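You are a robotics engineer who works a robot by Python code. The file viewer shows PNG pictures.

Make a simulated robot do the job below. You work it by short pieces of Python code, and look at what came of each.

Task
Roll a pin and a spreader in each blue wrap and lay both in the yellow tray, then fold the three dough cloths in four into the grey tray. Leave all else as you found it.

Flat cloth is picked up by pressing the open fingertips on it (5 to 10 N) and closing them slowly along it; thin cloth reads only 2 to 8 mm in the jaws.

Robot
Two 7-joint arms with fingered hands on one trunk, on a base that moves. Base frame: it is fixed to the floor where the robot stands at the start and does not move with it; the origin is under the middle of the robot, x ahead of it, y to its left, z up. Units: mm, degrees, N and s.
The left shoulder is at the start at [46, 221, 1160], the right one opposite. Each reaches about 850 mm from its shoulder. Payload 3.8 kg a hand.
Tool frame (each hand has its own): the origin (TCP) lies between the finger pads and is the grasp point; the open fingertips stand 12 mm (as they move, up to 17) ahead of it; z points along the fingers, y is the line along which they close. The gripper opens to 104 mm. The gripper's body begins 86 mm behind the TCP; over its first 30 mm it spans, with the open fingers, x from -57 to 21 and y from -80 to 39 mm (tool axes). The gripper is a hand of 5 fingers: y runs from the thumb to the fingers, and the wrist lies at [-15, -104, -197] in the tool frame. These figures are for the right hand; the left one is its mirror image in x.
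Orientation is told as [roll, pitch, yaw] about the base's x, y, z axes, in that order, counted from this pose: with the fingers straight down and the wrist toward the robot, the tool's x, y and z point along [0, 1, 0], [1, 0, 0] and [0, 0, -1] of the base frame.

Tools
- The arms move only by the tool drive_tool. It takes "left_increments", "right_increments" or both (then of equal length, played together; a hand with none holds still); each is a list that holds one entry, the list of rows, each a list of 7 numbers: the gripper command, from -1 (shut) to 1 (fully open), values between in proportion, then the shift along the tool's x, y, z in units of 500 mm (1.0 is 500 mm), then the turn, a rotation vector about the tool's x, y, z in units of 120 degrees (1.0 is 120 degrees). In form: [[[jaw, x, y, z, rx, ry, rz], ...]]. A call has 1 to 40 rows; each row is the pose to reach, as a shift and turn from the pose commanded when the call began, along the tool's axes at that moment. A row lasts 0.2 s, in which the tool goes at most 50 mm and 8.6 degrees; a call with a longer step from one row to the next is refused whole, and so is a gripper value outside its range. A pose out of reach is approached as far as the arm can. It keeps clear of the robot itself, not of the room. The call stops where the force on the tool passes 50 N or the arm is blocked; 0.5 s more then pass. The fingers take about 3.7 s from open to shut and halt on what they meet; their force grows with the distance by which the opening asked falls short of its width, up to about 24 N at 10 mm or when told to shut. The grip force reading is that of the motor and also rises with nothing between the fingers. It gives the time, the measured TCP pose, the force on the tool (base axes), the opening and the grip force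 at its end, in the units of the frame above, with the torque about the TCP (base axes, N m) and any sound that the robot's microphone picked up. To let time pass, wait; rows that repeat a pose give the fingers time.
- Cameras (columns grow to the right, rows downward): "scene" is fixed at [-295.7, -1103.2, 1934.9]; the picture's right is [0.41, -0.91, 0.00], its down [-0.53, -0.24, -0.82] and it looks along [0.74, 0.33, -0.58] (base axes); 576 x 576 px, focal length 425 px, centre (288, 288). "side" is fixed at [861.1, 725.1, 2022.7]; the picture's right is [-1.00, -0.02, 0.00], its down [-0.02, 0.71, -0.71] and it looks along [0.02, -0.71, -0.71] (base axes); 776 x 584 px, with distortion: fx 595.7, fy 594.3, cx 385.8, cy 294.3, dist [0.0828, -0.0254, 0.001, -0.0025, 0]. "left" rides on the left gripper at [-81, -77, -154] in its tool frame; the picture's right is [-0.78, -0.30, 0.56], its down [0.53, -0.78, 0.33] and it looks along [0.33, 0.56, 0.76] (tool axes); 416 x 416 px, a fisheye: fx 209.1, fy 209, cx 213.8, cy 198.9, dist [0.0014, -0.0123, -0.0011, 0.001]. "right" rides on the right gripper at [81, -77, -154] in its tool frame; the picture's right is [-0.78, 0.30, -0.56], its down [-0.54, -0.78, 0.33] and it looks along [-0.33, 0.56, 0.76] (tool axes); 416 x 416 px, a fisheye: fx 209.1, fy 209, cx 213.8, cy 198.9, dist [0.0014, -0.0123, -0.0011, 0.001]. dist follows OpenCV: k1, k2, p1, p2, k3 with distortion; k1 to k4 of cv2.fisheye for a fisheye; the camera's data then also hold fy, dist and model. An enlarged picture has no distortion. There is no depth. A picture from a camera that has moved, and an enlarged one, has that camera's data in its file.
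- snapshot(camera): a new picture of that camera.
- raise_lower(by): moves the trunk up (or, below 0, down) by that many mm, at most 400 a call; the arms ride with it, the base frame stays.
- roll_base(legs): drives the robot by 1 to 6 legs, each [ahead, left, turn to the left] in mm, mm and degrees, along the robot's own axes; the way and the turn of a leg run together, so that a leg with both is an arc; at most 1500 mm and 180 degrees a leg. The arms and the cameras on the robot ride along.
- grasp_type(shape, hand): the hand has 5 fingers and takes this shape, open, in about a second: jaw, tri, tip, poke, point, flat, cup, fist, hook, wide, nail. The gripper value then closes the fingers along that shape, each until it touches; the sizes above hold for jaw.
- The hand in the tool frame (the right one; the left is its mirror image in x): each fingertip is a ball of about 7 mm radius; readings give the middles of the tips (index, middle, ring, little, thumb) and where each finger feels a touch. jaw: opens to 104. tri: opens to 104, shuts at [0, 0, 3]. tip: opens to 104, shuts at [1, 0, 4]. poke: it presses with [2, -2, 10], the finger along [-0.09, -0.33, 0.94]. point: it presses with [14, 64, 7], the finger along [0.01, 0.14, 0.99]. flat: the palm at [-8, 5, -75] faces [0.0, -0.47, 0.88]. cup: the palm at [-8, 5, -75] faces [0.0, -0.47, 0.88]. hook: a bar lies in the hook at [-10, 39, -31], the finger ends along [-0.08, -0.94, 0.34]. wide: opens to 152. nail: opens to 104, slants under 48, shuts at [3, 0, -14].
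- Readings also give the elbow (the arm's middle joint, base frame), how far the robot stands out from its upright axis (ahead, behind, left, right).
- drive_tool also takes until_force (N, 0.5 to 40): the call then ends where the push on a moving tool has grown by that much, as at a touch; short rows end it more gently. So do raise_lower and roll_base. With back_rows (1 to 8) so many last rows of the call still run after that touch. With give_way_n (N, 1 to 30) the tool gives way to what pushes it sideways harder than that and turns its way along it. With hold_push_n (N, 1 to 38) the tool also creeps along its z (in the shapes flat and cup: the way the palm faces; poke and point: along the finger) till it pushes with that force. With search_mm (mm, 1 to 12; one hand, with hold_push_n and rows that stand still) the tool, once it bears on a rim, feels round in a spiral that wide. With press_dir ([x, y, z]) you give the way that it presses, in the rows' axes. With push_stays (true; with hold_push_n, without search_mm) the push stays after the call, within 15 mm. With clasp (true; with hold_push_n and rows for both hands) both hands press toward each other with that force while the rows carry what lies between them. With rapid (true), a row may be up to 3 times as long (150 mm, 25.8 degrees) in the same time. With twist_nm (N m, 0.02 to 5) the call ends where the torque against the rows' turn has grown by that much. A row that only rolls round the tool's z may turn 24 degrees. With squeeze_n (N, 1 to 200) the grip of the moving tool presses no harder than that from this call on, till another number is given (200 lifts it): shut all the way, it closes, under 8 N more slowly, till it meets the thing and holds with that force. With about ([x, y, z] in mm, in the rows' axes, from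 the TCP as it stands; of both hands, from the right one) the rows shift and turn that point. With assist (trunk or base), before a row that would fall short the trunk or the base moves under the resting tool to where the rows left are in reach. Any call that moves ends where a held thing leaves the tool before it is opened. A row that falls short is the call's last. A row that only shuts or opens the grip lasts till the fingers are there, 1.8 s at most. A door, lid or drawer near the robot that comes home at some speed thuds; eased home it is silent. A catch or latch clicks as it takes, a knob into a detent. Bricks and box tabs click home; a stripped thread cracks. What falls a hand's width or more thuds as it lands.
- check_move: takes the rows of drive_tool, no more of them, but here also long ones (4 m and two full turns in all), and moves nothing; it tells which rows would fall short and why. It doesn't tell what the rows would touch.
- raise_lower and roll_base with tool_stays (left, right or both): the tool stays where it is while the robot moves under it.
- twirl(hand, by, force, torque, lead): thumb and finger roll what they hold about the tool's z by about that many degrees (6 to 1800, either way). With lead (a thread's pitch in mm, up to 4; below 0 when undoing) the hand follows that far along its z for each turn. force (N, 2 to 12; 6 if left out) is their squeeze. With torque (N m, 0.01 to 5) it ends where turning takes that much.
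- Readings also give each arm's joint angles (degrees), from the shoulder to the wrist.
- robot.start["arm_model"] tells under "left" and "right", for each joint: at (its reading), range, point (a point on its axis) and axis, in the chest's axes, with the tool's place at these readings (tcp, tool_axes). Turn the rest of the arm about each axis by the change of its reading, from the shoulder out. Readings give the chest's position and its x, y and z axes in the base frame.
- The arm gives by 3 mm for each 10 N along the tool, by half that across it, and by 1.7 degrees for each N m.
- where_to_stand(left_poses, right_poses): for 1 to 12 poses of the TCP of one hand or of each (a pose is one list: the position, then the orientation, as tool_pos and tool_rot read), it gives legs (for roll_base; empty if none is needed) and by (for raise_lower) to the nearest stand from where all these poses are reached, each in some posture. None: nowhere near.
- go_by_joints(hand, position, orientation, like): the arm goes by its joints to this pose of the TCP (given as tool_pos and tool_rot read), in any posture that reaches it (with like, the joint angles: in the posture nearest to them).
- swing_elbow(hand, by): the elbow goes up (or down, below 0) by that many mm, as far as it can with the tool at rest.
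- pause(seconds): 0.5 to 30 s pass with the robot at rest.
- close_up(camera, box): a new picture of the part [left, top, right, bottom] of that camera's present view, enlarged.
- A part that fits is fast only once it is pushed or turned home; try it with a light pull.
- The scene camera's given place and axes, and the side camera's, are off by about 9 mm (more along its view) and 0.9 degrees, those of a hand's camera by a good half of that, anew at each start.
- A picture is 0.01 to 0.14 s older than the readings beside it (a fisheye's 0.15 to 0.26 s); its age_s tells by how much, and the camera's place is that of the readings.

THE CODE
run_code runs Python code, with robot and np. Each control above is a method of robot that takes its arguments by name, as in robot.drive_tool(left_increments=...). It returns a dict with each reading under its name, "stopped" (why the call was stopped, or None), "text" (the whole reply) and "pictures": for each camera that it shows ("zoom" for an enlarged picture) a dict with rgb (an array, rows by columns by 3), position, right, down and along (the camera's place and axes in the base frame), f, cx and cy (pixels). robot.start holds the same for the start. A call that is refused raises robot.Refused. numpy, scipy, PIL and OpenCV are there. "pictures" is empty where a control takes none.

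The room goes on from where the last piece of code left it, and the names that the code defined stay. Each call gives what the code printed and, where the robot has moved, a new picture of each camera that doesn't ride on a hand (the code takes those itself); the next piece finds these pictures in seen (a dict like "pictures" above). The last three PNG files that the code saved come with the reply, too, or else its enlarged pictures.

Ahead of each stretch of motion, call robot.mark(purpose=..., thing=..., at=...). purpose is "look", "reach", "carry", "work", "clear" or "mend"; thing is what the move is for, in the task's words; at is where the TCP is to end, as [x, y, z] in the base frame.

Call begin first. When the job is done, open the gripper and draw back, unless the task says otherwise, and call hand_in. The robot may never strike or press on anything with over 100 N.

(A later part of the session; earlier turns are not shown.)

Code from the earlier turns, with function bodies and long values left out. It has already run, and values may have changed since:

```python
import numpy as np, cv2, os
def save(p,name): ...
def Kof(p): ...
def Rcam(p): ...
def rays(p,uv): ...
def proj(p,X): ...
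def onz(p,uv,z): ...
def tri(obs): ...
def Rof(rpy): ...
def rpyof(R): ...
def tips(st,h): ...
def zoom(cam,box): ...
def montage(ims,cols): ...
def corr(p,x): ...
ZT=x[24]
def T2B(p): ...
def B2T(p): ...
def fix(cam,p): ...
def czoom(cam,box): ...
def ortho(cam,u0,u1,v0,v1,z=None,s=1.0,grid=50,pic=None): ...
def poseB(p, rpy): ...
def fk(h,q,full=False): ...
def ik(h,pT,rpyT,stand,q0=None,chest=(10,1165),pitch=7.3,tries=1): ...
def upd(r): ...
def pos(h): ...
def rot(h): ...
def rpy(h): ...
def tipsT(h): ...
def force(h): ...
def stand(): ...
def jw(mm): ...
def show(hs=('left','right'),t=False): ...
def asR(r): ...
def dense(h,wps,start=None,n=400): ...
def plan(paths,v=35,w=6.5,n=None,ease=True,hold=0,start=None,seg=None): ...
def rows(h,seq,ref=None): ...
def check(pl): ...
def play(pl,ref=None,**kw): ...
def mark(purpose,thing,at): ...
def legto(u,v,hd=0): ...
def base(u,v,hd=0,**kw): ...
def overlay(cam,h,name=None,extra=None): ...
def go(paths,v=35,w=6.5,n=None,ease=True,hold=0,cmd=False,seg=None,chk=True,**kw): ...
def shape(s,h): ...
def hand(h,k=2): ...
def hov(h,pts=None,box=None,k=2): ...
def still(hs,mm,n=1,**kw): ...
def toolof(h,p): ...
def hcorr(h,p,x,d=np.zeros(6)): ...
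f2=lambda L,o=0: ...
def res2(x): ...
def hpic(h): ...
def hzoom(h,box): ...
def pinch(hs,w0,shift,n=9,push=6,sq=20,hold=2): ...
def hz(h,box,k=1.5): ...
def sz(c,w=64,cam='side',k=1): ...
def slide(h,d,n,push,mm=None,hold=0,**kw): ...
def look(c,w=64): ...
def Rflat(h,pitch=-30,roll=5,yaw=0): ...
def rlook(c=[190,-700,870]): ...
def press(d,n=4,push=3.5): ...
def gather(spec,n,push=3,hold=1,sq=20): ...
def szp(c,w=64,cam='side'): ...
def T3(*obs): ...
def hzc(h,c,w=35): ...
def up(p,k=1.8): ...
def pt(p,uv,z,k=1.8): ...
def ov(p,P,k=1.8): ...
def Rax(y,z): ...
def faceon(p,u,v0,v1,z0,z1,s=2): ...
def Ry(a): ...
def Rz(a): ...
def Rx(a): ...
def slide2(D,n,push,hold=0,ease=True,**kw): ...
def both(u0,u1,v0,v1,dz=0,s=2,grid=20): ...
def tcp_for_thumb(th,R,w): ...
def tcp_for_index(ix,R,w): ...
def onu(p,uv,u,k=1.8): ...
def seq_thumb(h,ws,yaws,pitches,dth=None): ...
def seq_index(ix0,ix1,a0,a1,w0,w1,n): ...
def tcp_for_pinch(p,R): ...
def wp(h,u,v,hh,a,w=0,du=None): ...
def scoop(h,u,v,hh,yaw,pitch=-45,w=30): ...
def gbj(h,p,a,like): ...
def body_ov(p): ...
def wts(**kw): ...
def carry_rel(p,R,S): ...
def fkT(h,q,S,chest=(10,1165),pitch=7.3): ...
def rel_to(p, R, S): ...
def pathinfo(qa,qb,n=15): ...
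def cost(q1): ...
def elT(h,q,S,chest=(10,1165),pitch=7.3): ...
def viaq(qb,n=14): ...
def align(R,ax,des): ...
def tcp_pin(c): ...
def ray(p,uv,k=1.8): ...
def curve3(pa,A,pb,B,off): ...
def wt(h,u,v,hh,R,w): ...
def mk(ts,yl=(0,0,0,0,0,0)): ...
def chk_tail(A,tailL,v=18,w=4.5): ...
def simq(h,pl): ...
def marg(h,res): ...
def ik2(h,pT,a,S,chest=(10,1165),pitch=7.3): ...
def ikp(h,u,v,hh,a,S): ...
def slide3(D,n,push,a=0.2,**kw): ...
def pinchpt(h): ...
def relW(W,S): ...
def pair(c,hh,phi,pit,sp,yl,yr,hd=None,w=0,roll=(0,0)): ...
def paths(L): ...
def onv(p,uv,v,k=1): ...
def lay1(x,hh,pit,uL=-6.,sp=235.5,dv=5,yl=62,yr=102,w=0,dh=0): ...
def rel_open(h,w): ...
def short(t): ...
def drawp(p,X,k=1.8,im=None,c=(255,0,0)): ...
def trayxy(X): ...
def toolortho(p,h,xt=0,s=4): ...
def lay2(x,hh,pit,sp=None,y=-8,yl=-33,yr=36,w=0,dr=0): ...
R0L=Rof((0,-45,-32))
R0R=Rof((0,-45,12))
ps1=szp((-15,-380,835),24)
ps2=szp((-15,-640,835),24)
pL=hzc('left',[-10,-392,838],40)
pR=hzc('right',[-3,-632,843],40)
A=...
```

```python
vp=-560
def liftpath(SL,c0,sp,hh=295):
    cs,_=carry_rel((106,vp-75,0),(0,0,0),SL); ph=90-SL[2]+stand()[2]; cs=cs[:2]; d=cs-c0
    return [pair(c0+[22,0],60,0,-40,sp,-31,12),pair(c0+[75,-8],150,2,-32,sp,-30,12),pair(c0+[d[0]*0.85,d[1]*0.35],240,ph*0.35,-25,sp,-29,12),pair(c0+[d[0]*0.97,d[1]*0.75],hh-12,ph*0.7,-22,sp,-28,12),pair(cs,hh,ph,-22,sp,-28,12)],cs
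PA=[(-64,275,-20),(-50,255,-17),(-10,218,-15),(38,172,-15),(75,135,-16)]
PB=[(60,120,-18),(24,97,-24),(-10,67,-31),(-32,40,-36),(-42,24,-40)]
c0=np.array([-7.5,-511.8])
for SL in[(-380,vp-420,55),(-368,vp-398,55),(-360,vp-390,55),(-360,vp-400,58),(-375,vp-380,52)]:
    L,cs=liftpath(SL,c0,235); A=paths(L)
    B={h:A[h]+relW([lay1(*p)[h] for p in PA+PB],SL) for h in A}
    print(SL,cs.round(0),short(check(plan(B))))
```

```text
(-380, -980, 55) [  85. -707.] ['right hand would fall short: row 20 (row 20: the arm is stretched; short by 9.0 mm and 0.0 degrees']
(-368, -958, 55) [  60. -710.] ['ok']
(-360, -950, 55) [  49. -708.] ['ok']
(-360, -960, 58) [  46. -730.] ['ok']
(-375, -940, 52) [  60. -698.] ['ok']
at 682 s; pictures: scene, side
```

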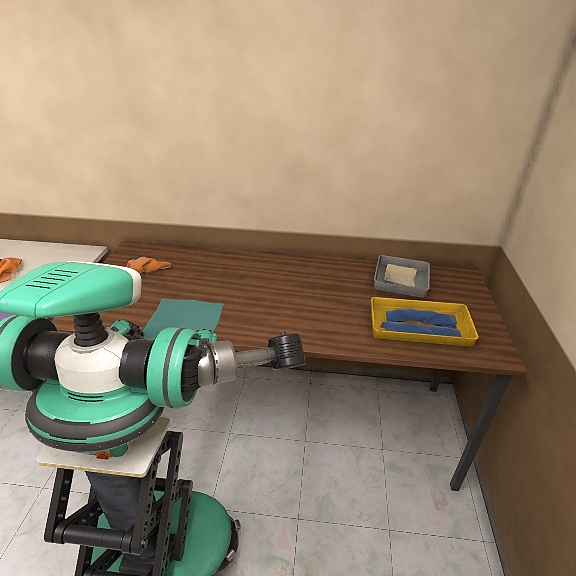

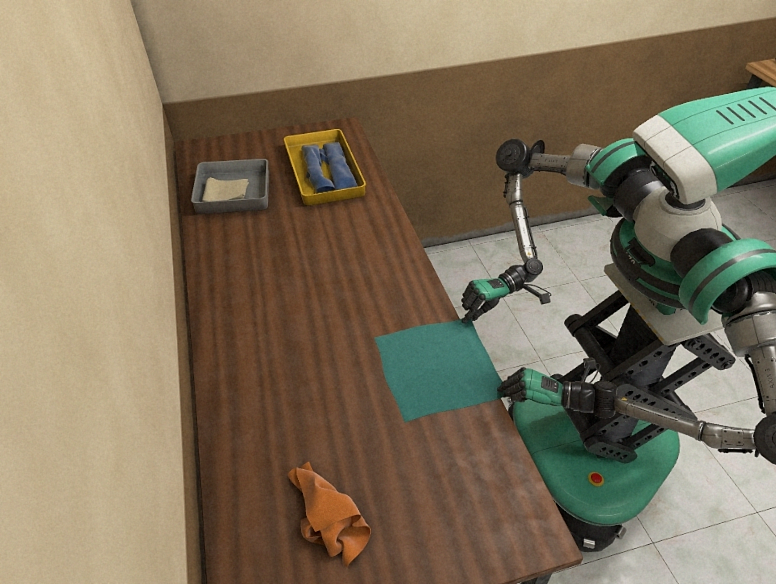

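```python
SL=(-368,vp-398,55); L,cs=liftpath(SL,c0,235)
mark('carry','green dough cloth (to its first fold)',(-9,vp-75,1135))
go(paths(L),v=28,w=5,squeeze_n=5); show(['left','right'])
base(*SL); show(['left','right']); print(pinchpt('left').round(1),pinchpt('right').round(1))
ps=szp((110,vp-75,990),110); pc=szp((110,vp-75,990),100,'scene')
save(montage([ps['rgb'],pc['rgb']],2),'a.png')
pL=hpic('left'); pR=hpic('right')
save(montage([up(pL,1.8),up(pR,1.8)],2),'b.png')
```

```text
t 686.4 stopped None stand [-476.8 -508.5    0.1]
  left [  -8.9 -613.1 1142.9] [ -0.1 -22.1   6.9] F [ 0.1 -1.3 -0.6] w 0.0 gf 4.9 elb [-146. -295. 1237.] q [111, 4, -80, 103, 46, -109, 93]
  right [ 135.2 -806.5 1146.8] [  0.2 -22.   46.7] F [-0.3  0.7  0. ] w 0.0 gf 5.5 elb [-290. -981. 1219.] q [122, 64, -103, 77, 135, -54, -43]
   left joints allow a turn about the tool's z of: [200.0, -90.0] | right joints allow a turn about the tool's z of: [180.0, -50.0] | stops so far: 2, the hardest at 69 N
t 690.5 stopped None stand [-363.1 -960.    55.6]
  left [ -16.1 -632.3 1142.2] [ -0.2 -22.1  63.1] F [ 1.7 -0.5 -0.9] w 0.0 gf 5.6 elb [-355. -566. 1237.] q [111, 4, -80, 103, 46, -109, 93]
  right [ 224.8 -621.6 1146.3] [  0.1 -22.  103. ] F [-1.   0.2  0.2] w 0.0 gf 5.3 elb [  130. -1070.  1219.] q [122, 64, -102, 77, 135, -55, -44]
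   stops so far: 2, the hardest at 69 N
[ -15.9 -631.9 1138.6] [ 224.7 -621.2 1142.7]
at 691 s; pictures: scene, side, a.png, b.png
```

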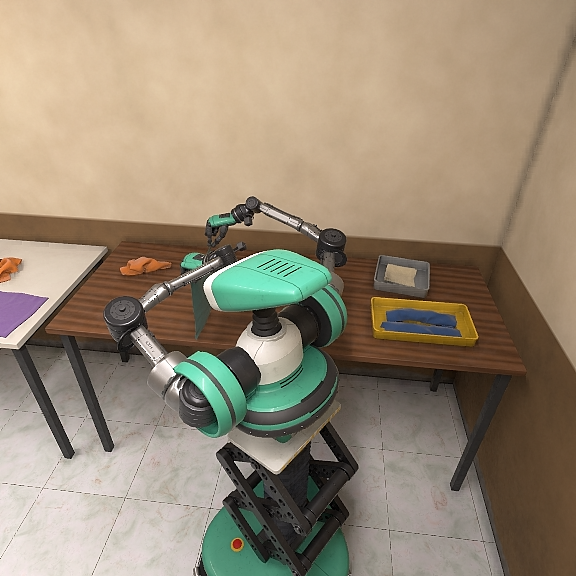

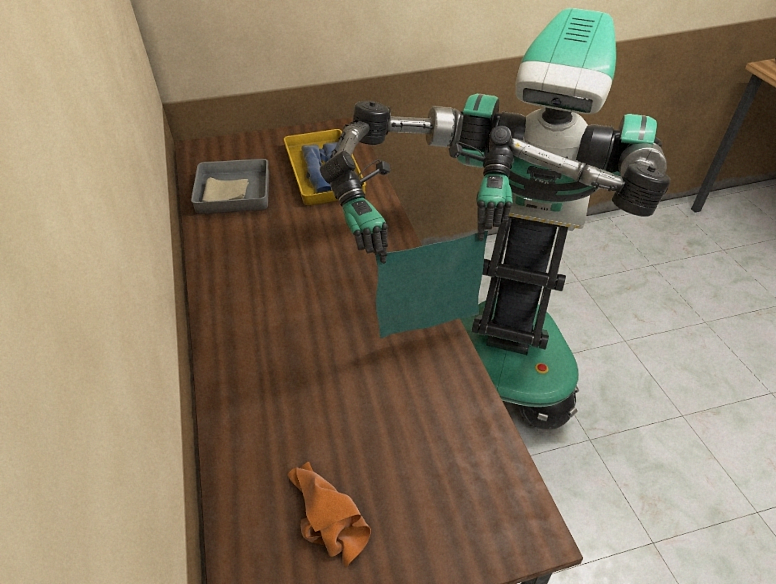

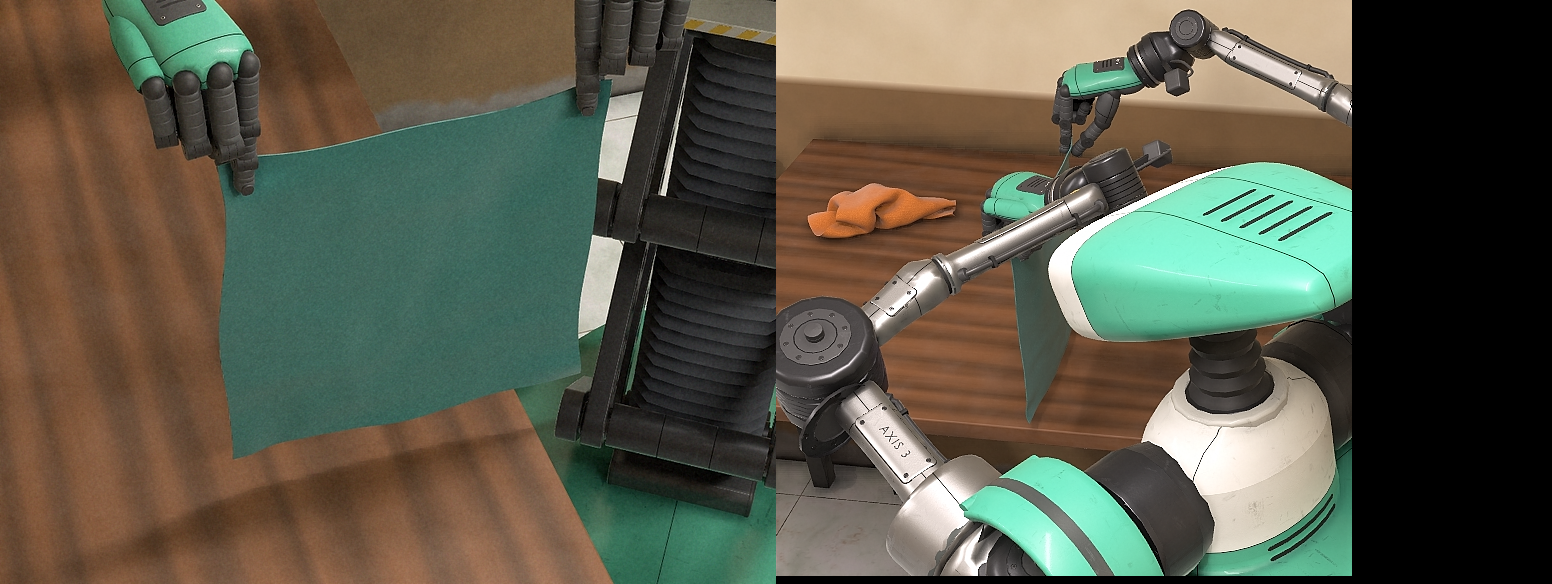

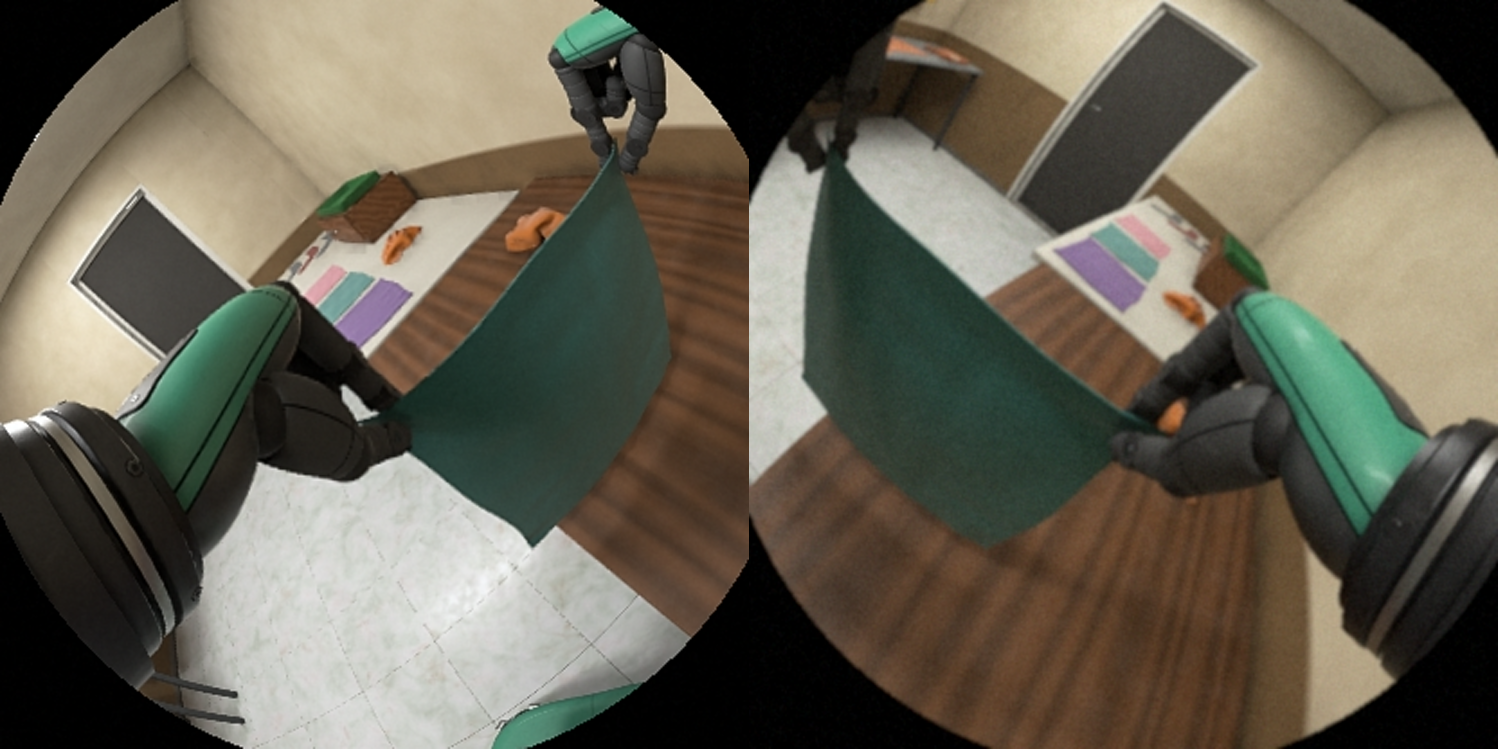

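```python
print('bottom-left',T3((ps,(580,375),1),(pc,(254,421),1)),T3((ps,(580,375),1),(pc,(254,421),1),(pL,(532,548),1.8)))
print('bottom-right',T3((ps,(234,458),1),(pR,(240,547),1.8)),T3((ps,(234,458),1),(pL,(671,360),1.8)))
for v in(-632,-625): print(v,'TL',onv(ps,(611,80),v),'pinchL',onv(ps,(588,104),v),'TR',onv(ps,(217,166),v),'pinchR',onv(ps,(243,183),v),'BL',onv(ps,(580,375),v),'BR',onv(ps,(234,458),v),'midL',onv(ps,(583,270),v))
```

```text
bottom-left (array([ -34., -615.,   43.]), [2.5, 2.5]) (array([ -34., -617.,   42.]), [3.3, 2.6, 2.5])
bottom-right (array([ 235., -608.,   42.]), [1.2, 1.2]) (array([ 232., -619.,   29.]), [0.9, 0.9])
-632 TL [ -36. -632.  308.] pinchL [ -21. -632.  291.] TR [ 235. -632.  300.] pinchR [ 218. -632.  281.] BL [ -46. -632.   20.] BR [ 227. -632.   13.] midL [ -36. -632.  134.]
-625 TL [ -32. -625.  315.] pinchL [ -18. -625.  298.] TR [ 237. -625.  306.] pinchR [ 220. -625.  287.] BL [ -42. -625.   28.] BR [ 229. -625.   21.] midL [ -32. -625.  141.]
at 691 s; pictures: none, as the robot has not moved
```

```python
kw=dict(uL=-5.,sp=239.)
mark('work','green dough cloth (first fold)',(-5,vp-50,860))
go(paths([lay1(*p,dh=1,**kw) for p in PA]),v=16); show(['left','right'])
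pL=hpic('left'); pR=hpic('right')
save(montage([ortho('left',-70,290,vp-130,vp+140,z=845,s=2.4,grid=20,pic=pL),ortho('right',-70,290,vp-130,vp+140,z=850,s=2.4,grid=20,pic=pR)],2),'a.png')
save(montage([sz((110,vp,900),80),sz((110,vp,900),70,'scene')],2),'b.png')
```

```text
t 695.9 stopped None stand [-363.2 -959.9   55.6]
  left [  -4.9 -484.2  981.2] [  0.1 -16.   61.9] F [ 1.9 -0.2 -0.4] w 0.0 gf 4.5 elb [-406. -527. 1173.] q [100, 17, -96, 94, 39, -81, 90]
  right [ 234.2 -479.3  987.8] [ -0.  -15.8 102.2] F [-1.5  0.2  0.1] w 0.0 gf 5.0 elb [  99. -901. 1166.] q [100, 32, -100, 38, 140, -50, -58]
   left joints allow a turn about the tool's z of: [150.0, -90.0] | right joints allow a turn about the tool's z of: [120.0, 0.0] | stops so far: 2, the hardest at 69 N
at 697 s; pictures: scene, side, a.png, b.png
```

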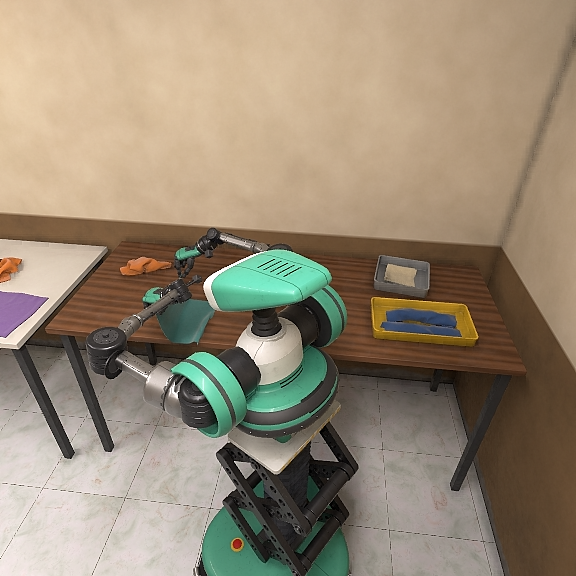

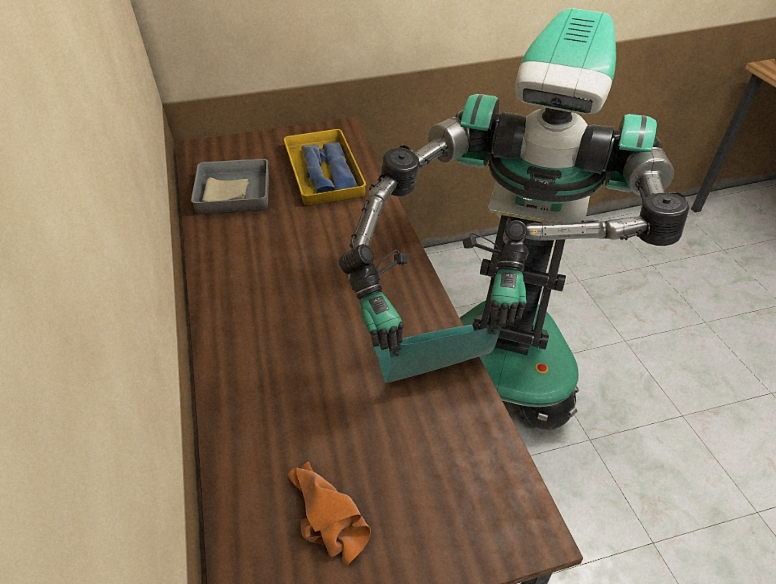

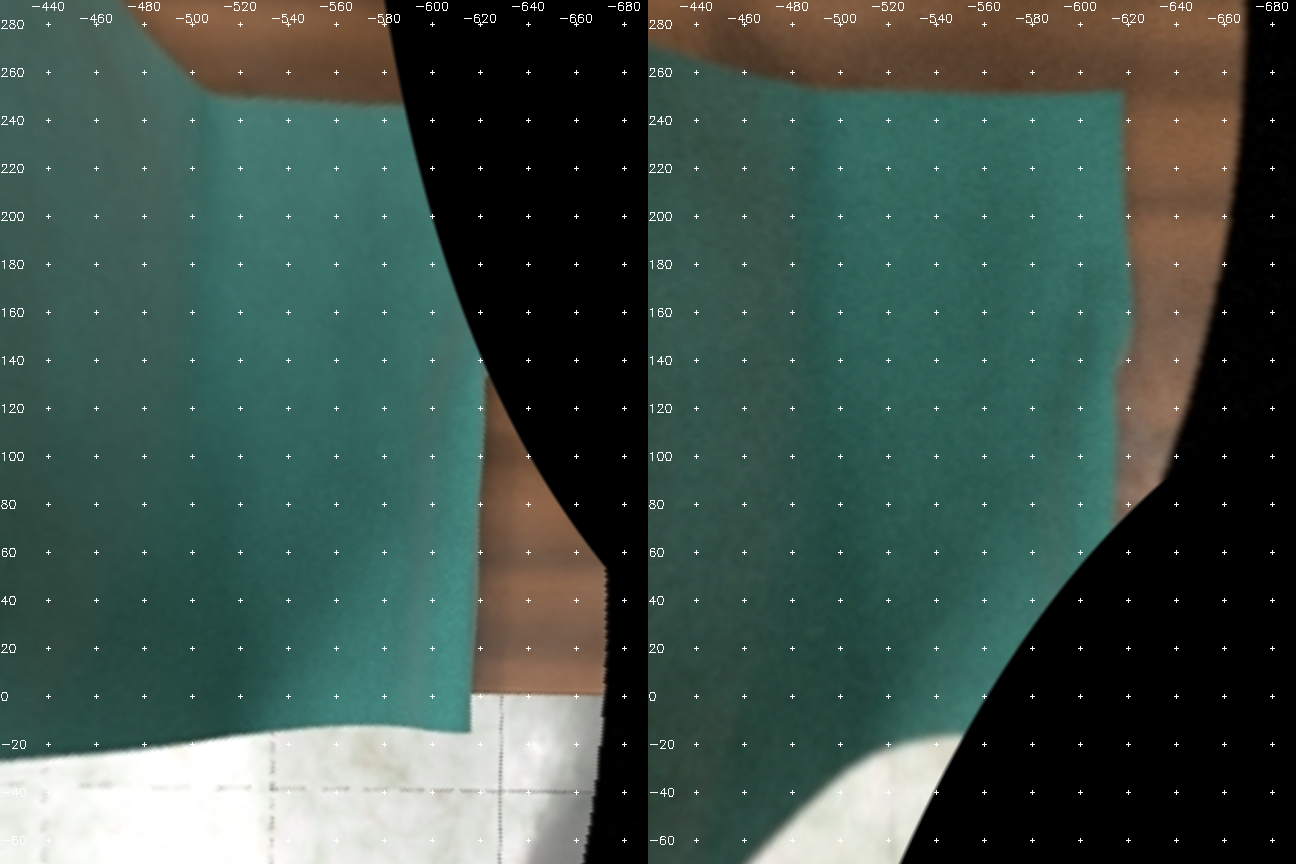

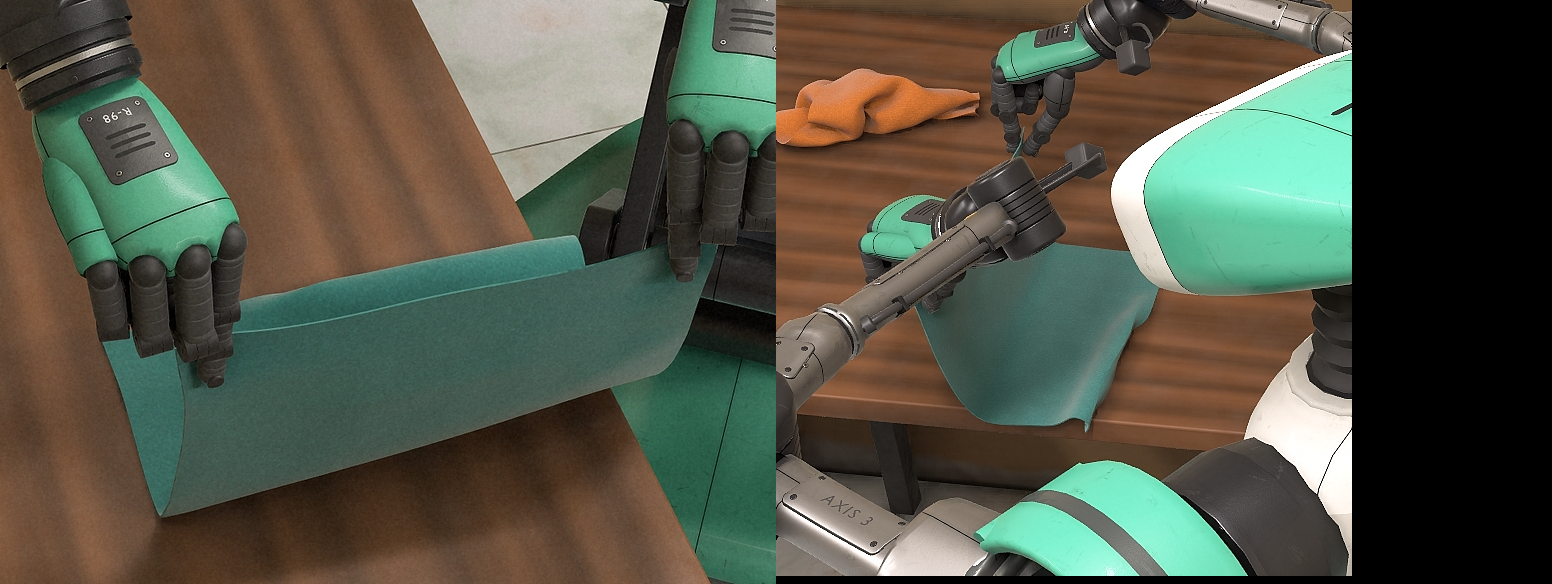

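```python
save(montage([sz((0,-600,850),16,'scene'),sz((100,-610,850),24,'scene'),sz((10,-610,850),22)],3),'a.png')
save(montage([up(hzc('left',[10,-600,848],35)),up(hzc('right',[150,-600,850],45))],2),'b.png')
```

```text
at 702 s; pictures: b.png
```

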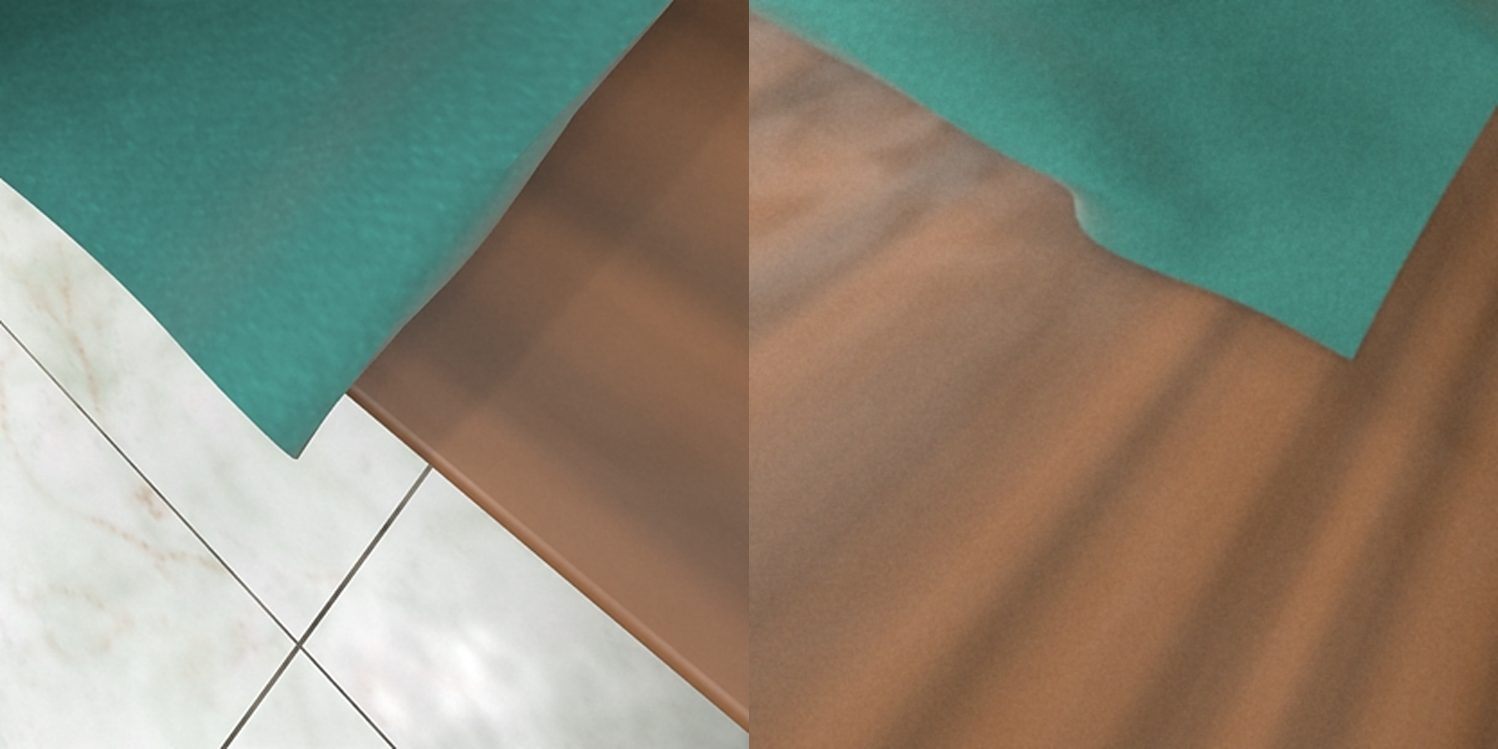

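View /tmp/a.png

```text
The path /tmp/a.png does not exist. Please provide a valid path.
```

```python
save(montage([sz((0,-600,850),16,'scene'),sz((100,-610,850),24,'scene')],2),'a.png')
save(sz((10,-610,850),22),'b.png')
```

```text
at 707 s; pictures: a.png, b.png
```

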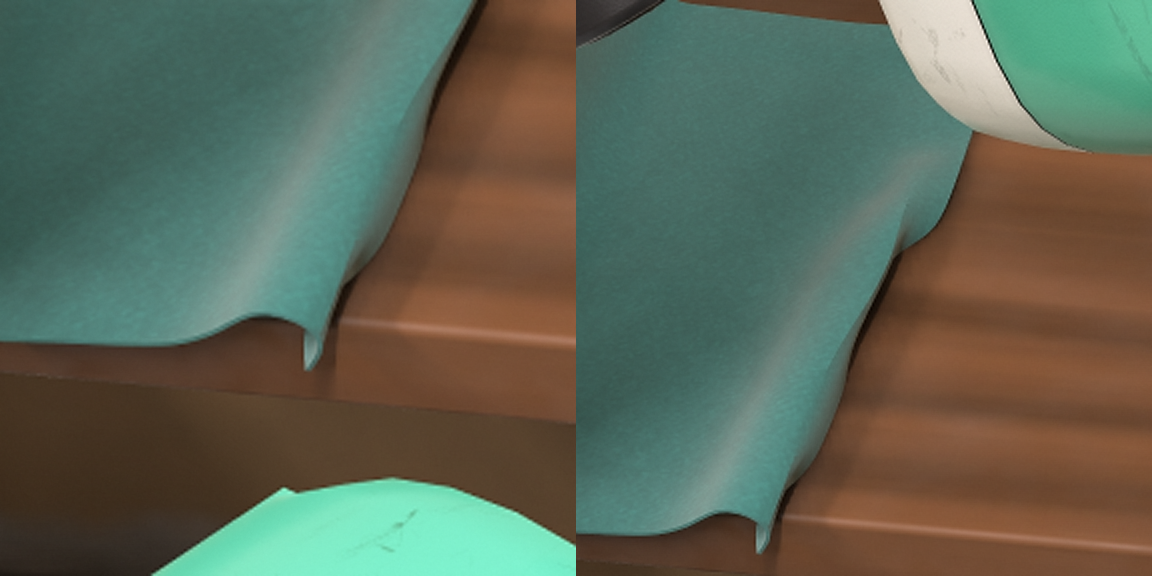

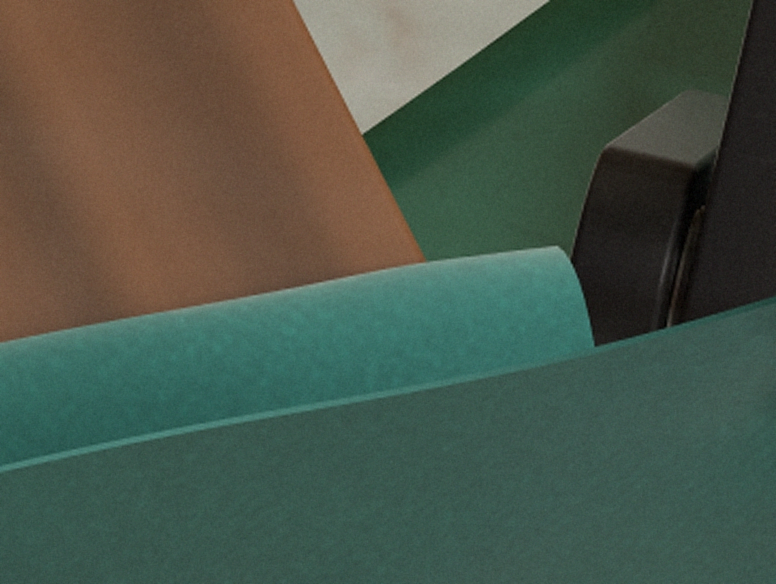

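```python
s=stand(); mark('mend','green dough cloth (curled edge)',pos('left')+[0,75,0])
base(s[0],s[1]+75,s[2]); show(['left','right']); print(pinchpt('left').round(1),pinchpt('right').round(1))
save(montage([sz((0,-570,850),20,'scene'),sz((100,-540,870),50,'scene')],2),'a.png')
pL=hpic('left'); pR=hpic('right')
save(montage([ortho('left',-70,290,vp-90,vp+180,z=845,s=2.4,grid=20,pic=pL),ortho('right',-70,290,vp-90,vp+180,z=850,s=2.4,grid=20,pic=pR)],2),'b.png')
save(sz((110,-520,880),80),'c.png')
```

```text
t 708.4 stopped None stand [-365.  -888.7   56.1]
  left [  -5.1 -407.3  980.6] [  0.1 -15.9  62. ] F [ 1.7 -0.3 -0.4] w 0.0 gf 4.8 elb [-407. -451. 1173.] q [100, 17, -96, 94, 39, -81, 90]
  right [ 233.8 -402.1  987.4] [ -0.  -15.8 102.2] F [-1.4  0.1  0. ] w 0.0 gf 5.0 elb [  99. -825. 1167.] q [100, 32, -100, 38, 140, -50, -58]
   stops so far: 2, the hardest at 69 N
[  -5.1 -407.3  977. ] [ 233.8 -402.1  983.8]
at 710 s; pictures: scene, side, a.png, b.png, c.png
```

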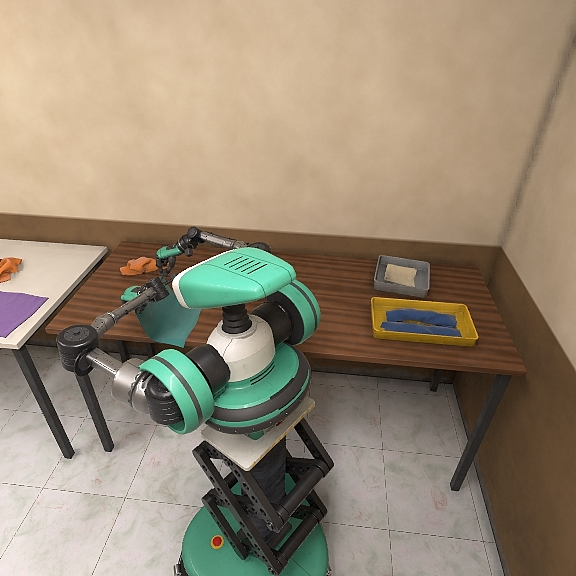

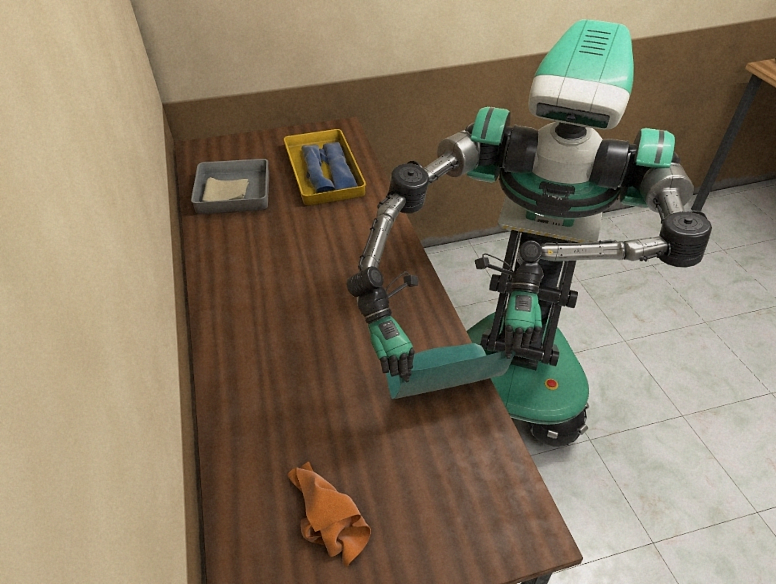

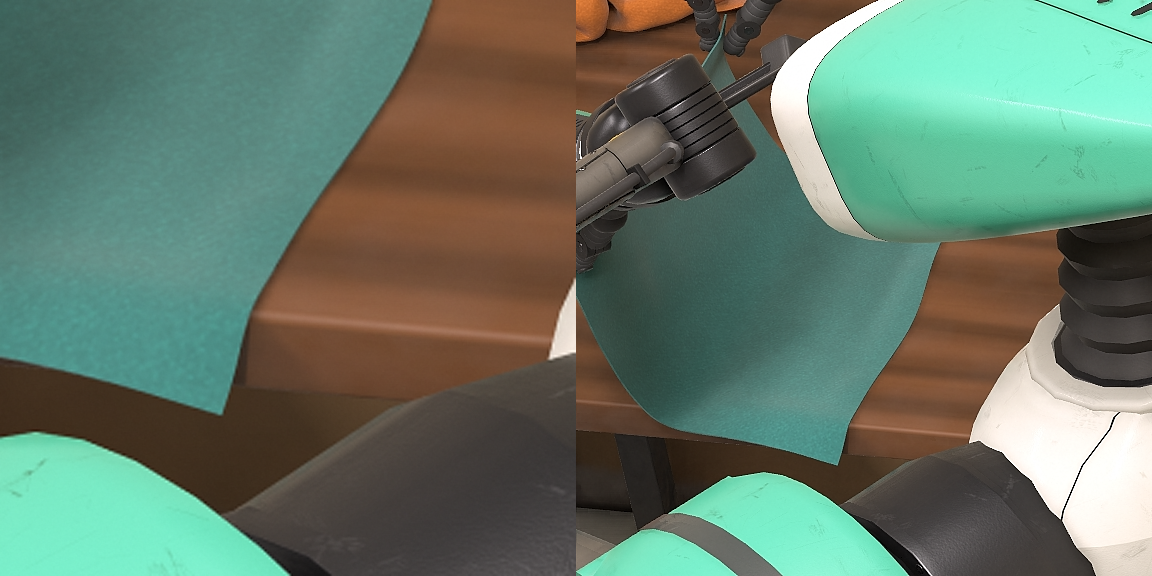

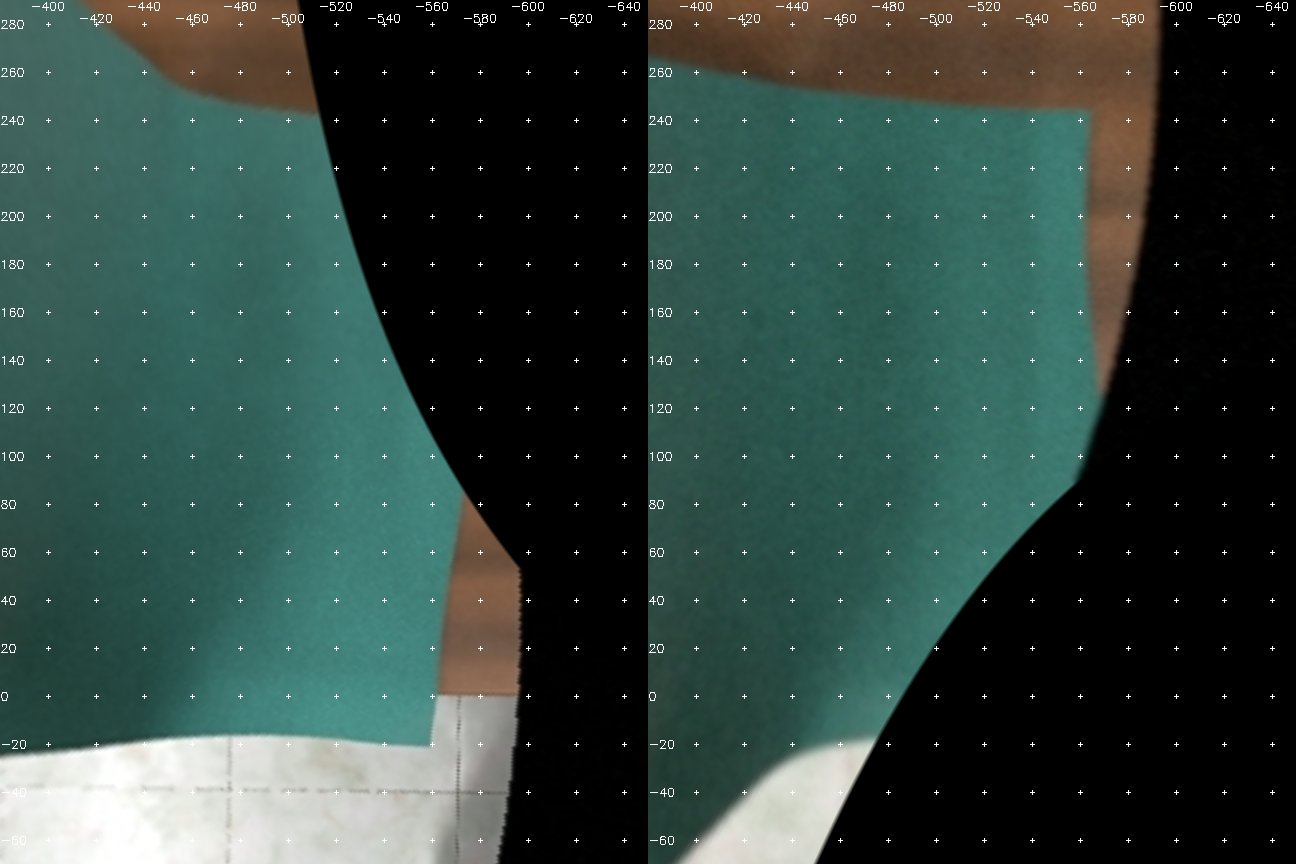

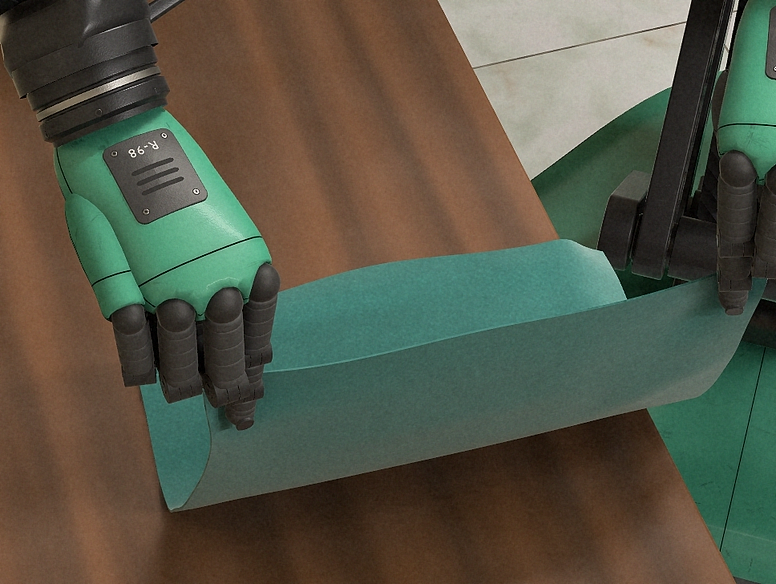

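```python
vp=-504; kw=dict(uL=-7.5,sp=237.5)
mark('work','green dough cloth (first fold)',(-7,vp-45,860))
W=[lay1(84,122,-16,dv=4,**kw),lay1(56,113,-19,dv=3,**kw),lay1(23,100,-24,dv=1,**kw),lay1(-8,75,-30,dv=-1,**kw),lay1(-30,46,-36,dv=-2,**kw),lay1(-40,25,-40,dv=-3,**kw)]
go(paths(W),v=14); show(['left','right'])
pL=hzc('left',[0,vp-50,850],45); pR=hzc('right',[232,vp-50,855],45)
save(montage([up(pL),up(pR)],2),'a.png')
save(montage([sz((110,vp,860),64),sz((110,vp,860),56,'scene')],2),'b.png')
```

```text
t 714.5 stopped None stand [-365.  -889.    56.1]
  left [  -8.3 -544.9  872.1] [  0.  -40.   62.2] F [ 0.2 -0.3 -1. ] w 0.0 gf 4.9 elb [-333. -509. 1089.] q [86, -2, -116, 98, 5, -105, 118]
  right [ 230.8 -549.   876.2] [ -0.1 -40.2 101.8] F [-0.2  0.3  0. ] w 0.0 gf 5.2 elb [  106. -1012.  1037.] q [42, 60, -44, 73, 151, -40, -93]
   left joints allow a turn about the tool's z of: [120.0, -60.0] | right joints allow a turn about the tool's z of: [50.0, -100.0] | stops so far: 2, the hardest at 69 N
at 716 s; pictures: scene, side, a.png, b.png
```

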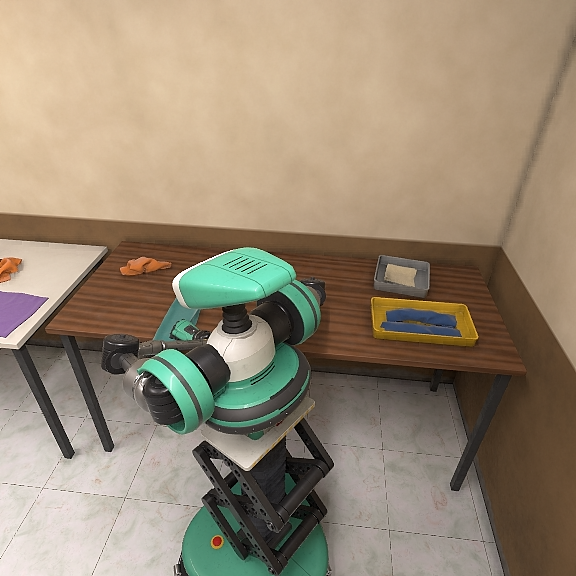

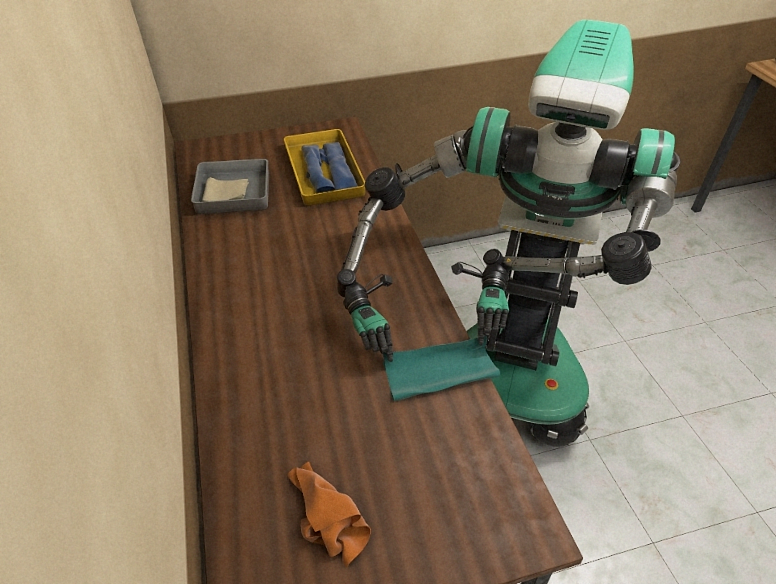

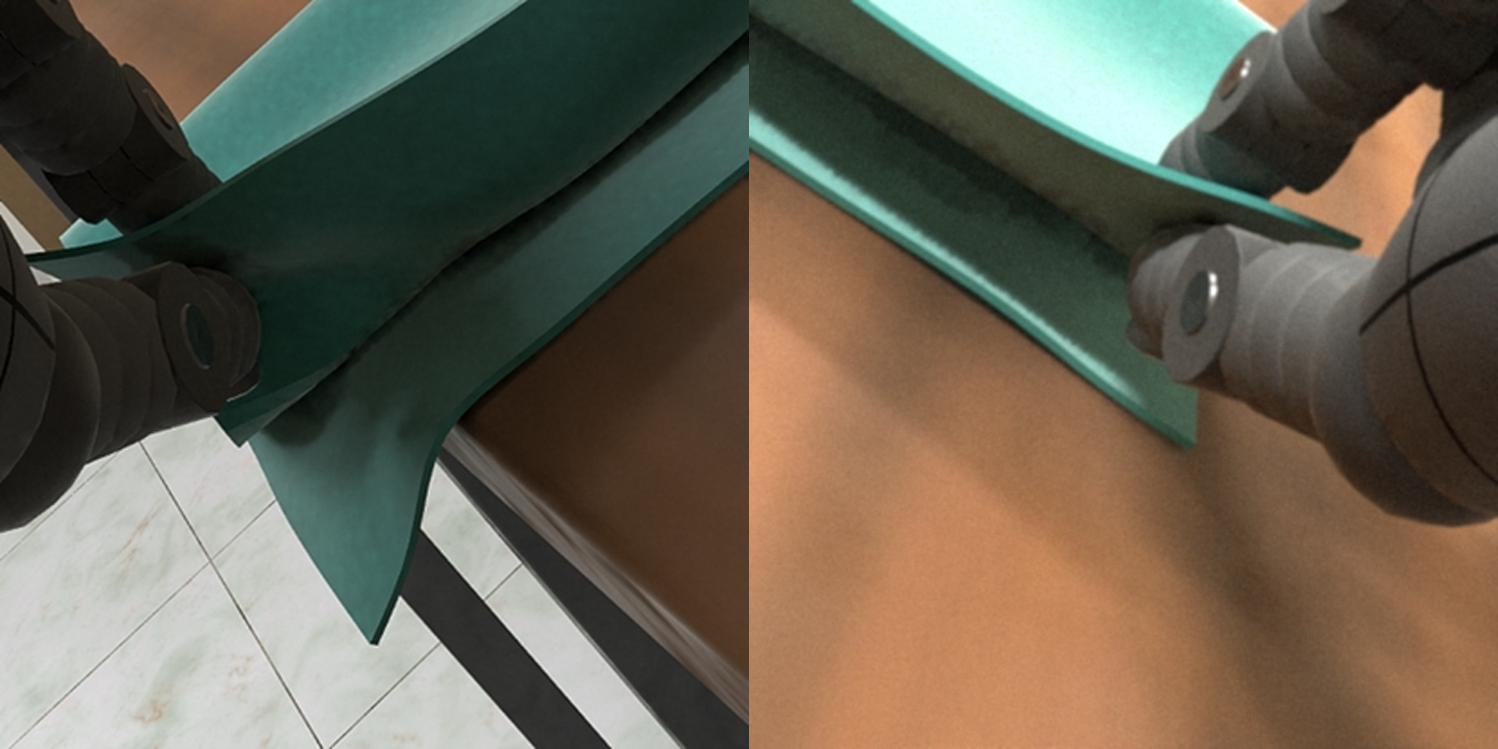

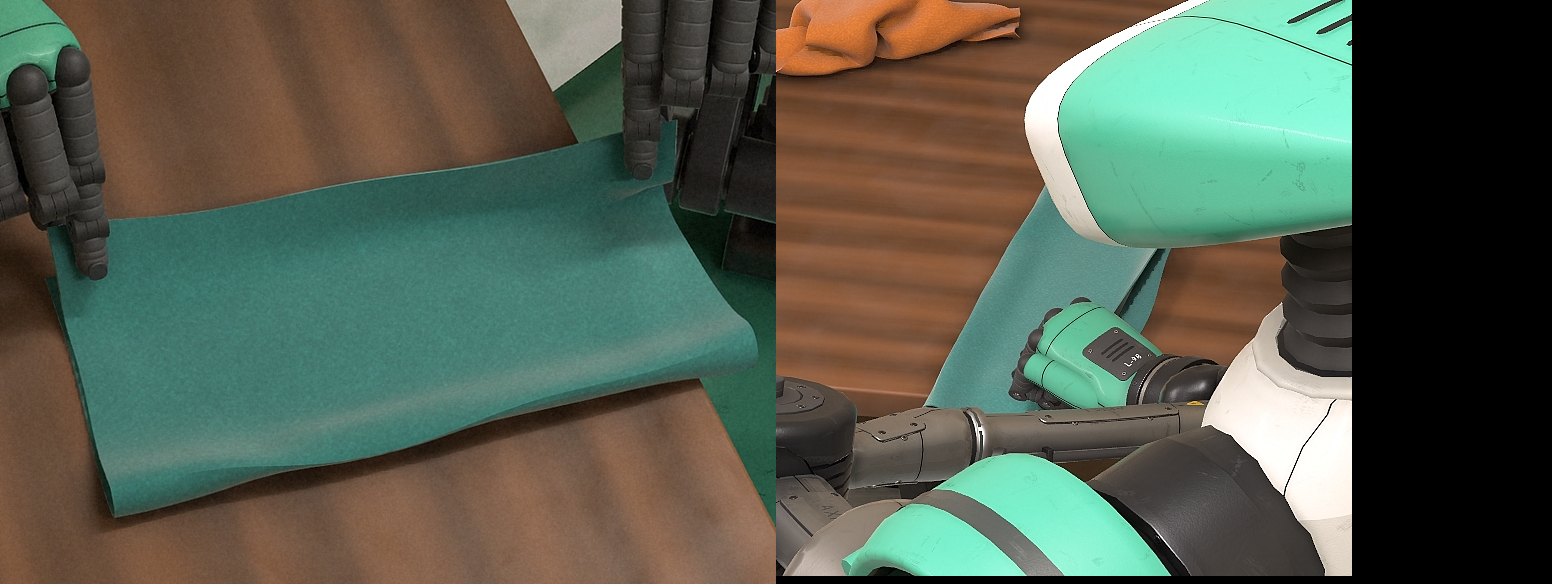

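```python
print('L contact',[pt(pL,uv,847)[0].tolist() for uv in[(440,278),(350,362),(600,165)]],'edge',[pt(pL,uv,845)[0].tolist() for uv in[(470,405),(600,295),(740,178)]])
print('R contact',[pt(pR,uv,852)[0].tolist() for uv in[(370,250),(200,150),(30,50)]],'edge',[pt(pR,uv,850)[0].tolist() for uv in[(443,445),(250,305),(10,160)]])
print(pinchpt('left').round(0),pinchpt('right').round(0))
```

```text
L contact [[13.0, -550.0, 847.0], [-2.0, -550.0, 847.0], [36.0, -556.0, 847.0]] edge [[4.0, -572.0, 845.0], [22.0, -574.0, 845.0], [42.0, -576.0, 845.0]]
R contact [[228.0, -529.0, 852.0], [201.0, -534.0, 852.0], [175.0, -538.0, 852.0]] edge [[244.0, -557.0, 850.0], [215.0, -555.0, 850.0], [182.0, -559.0, 850.0]]
[  -8. -544.  869.] [ 230. -548.  873.]
at 716 s; pictures: none, as the robot has not moved
```

```python
save(ortho('side',-60,280,-600,-400,z=ZT+6,s=3,grid=10),'a.png')
save(montage([sz((-15,-470,850),24,'scene'),sz((235,-490,850),28)],2),'b.png')
```

```text
at 721 s; pictures: a.png, b.png
```

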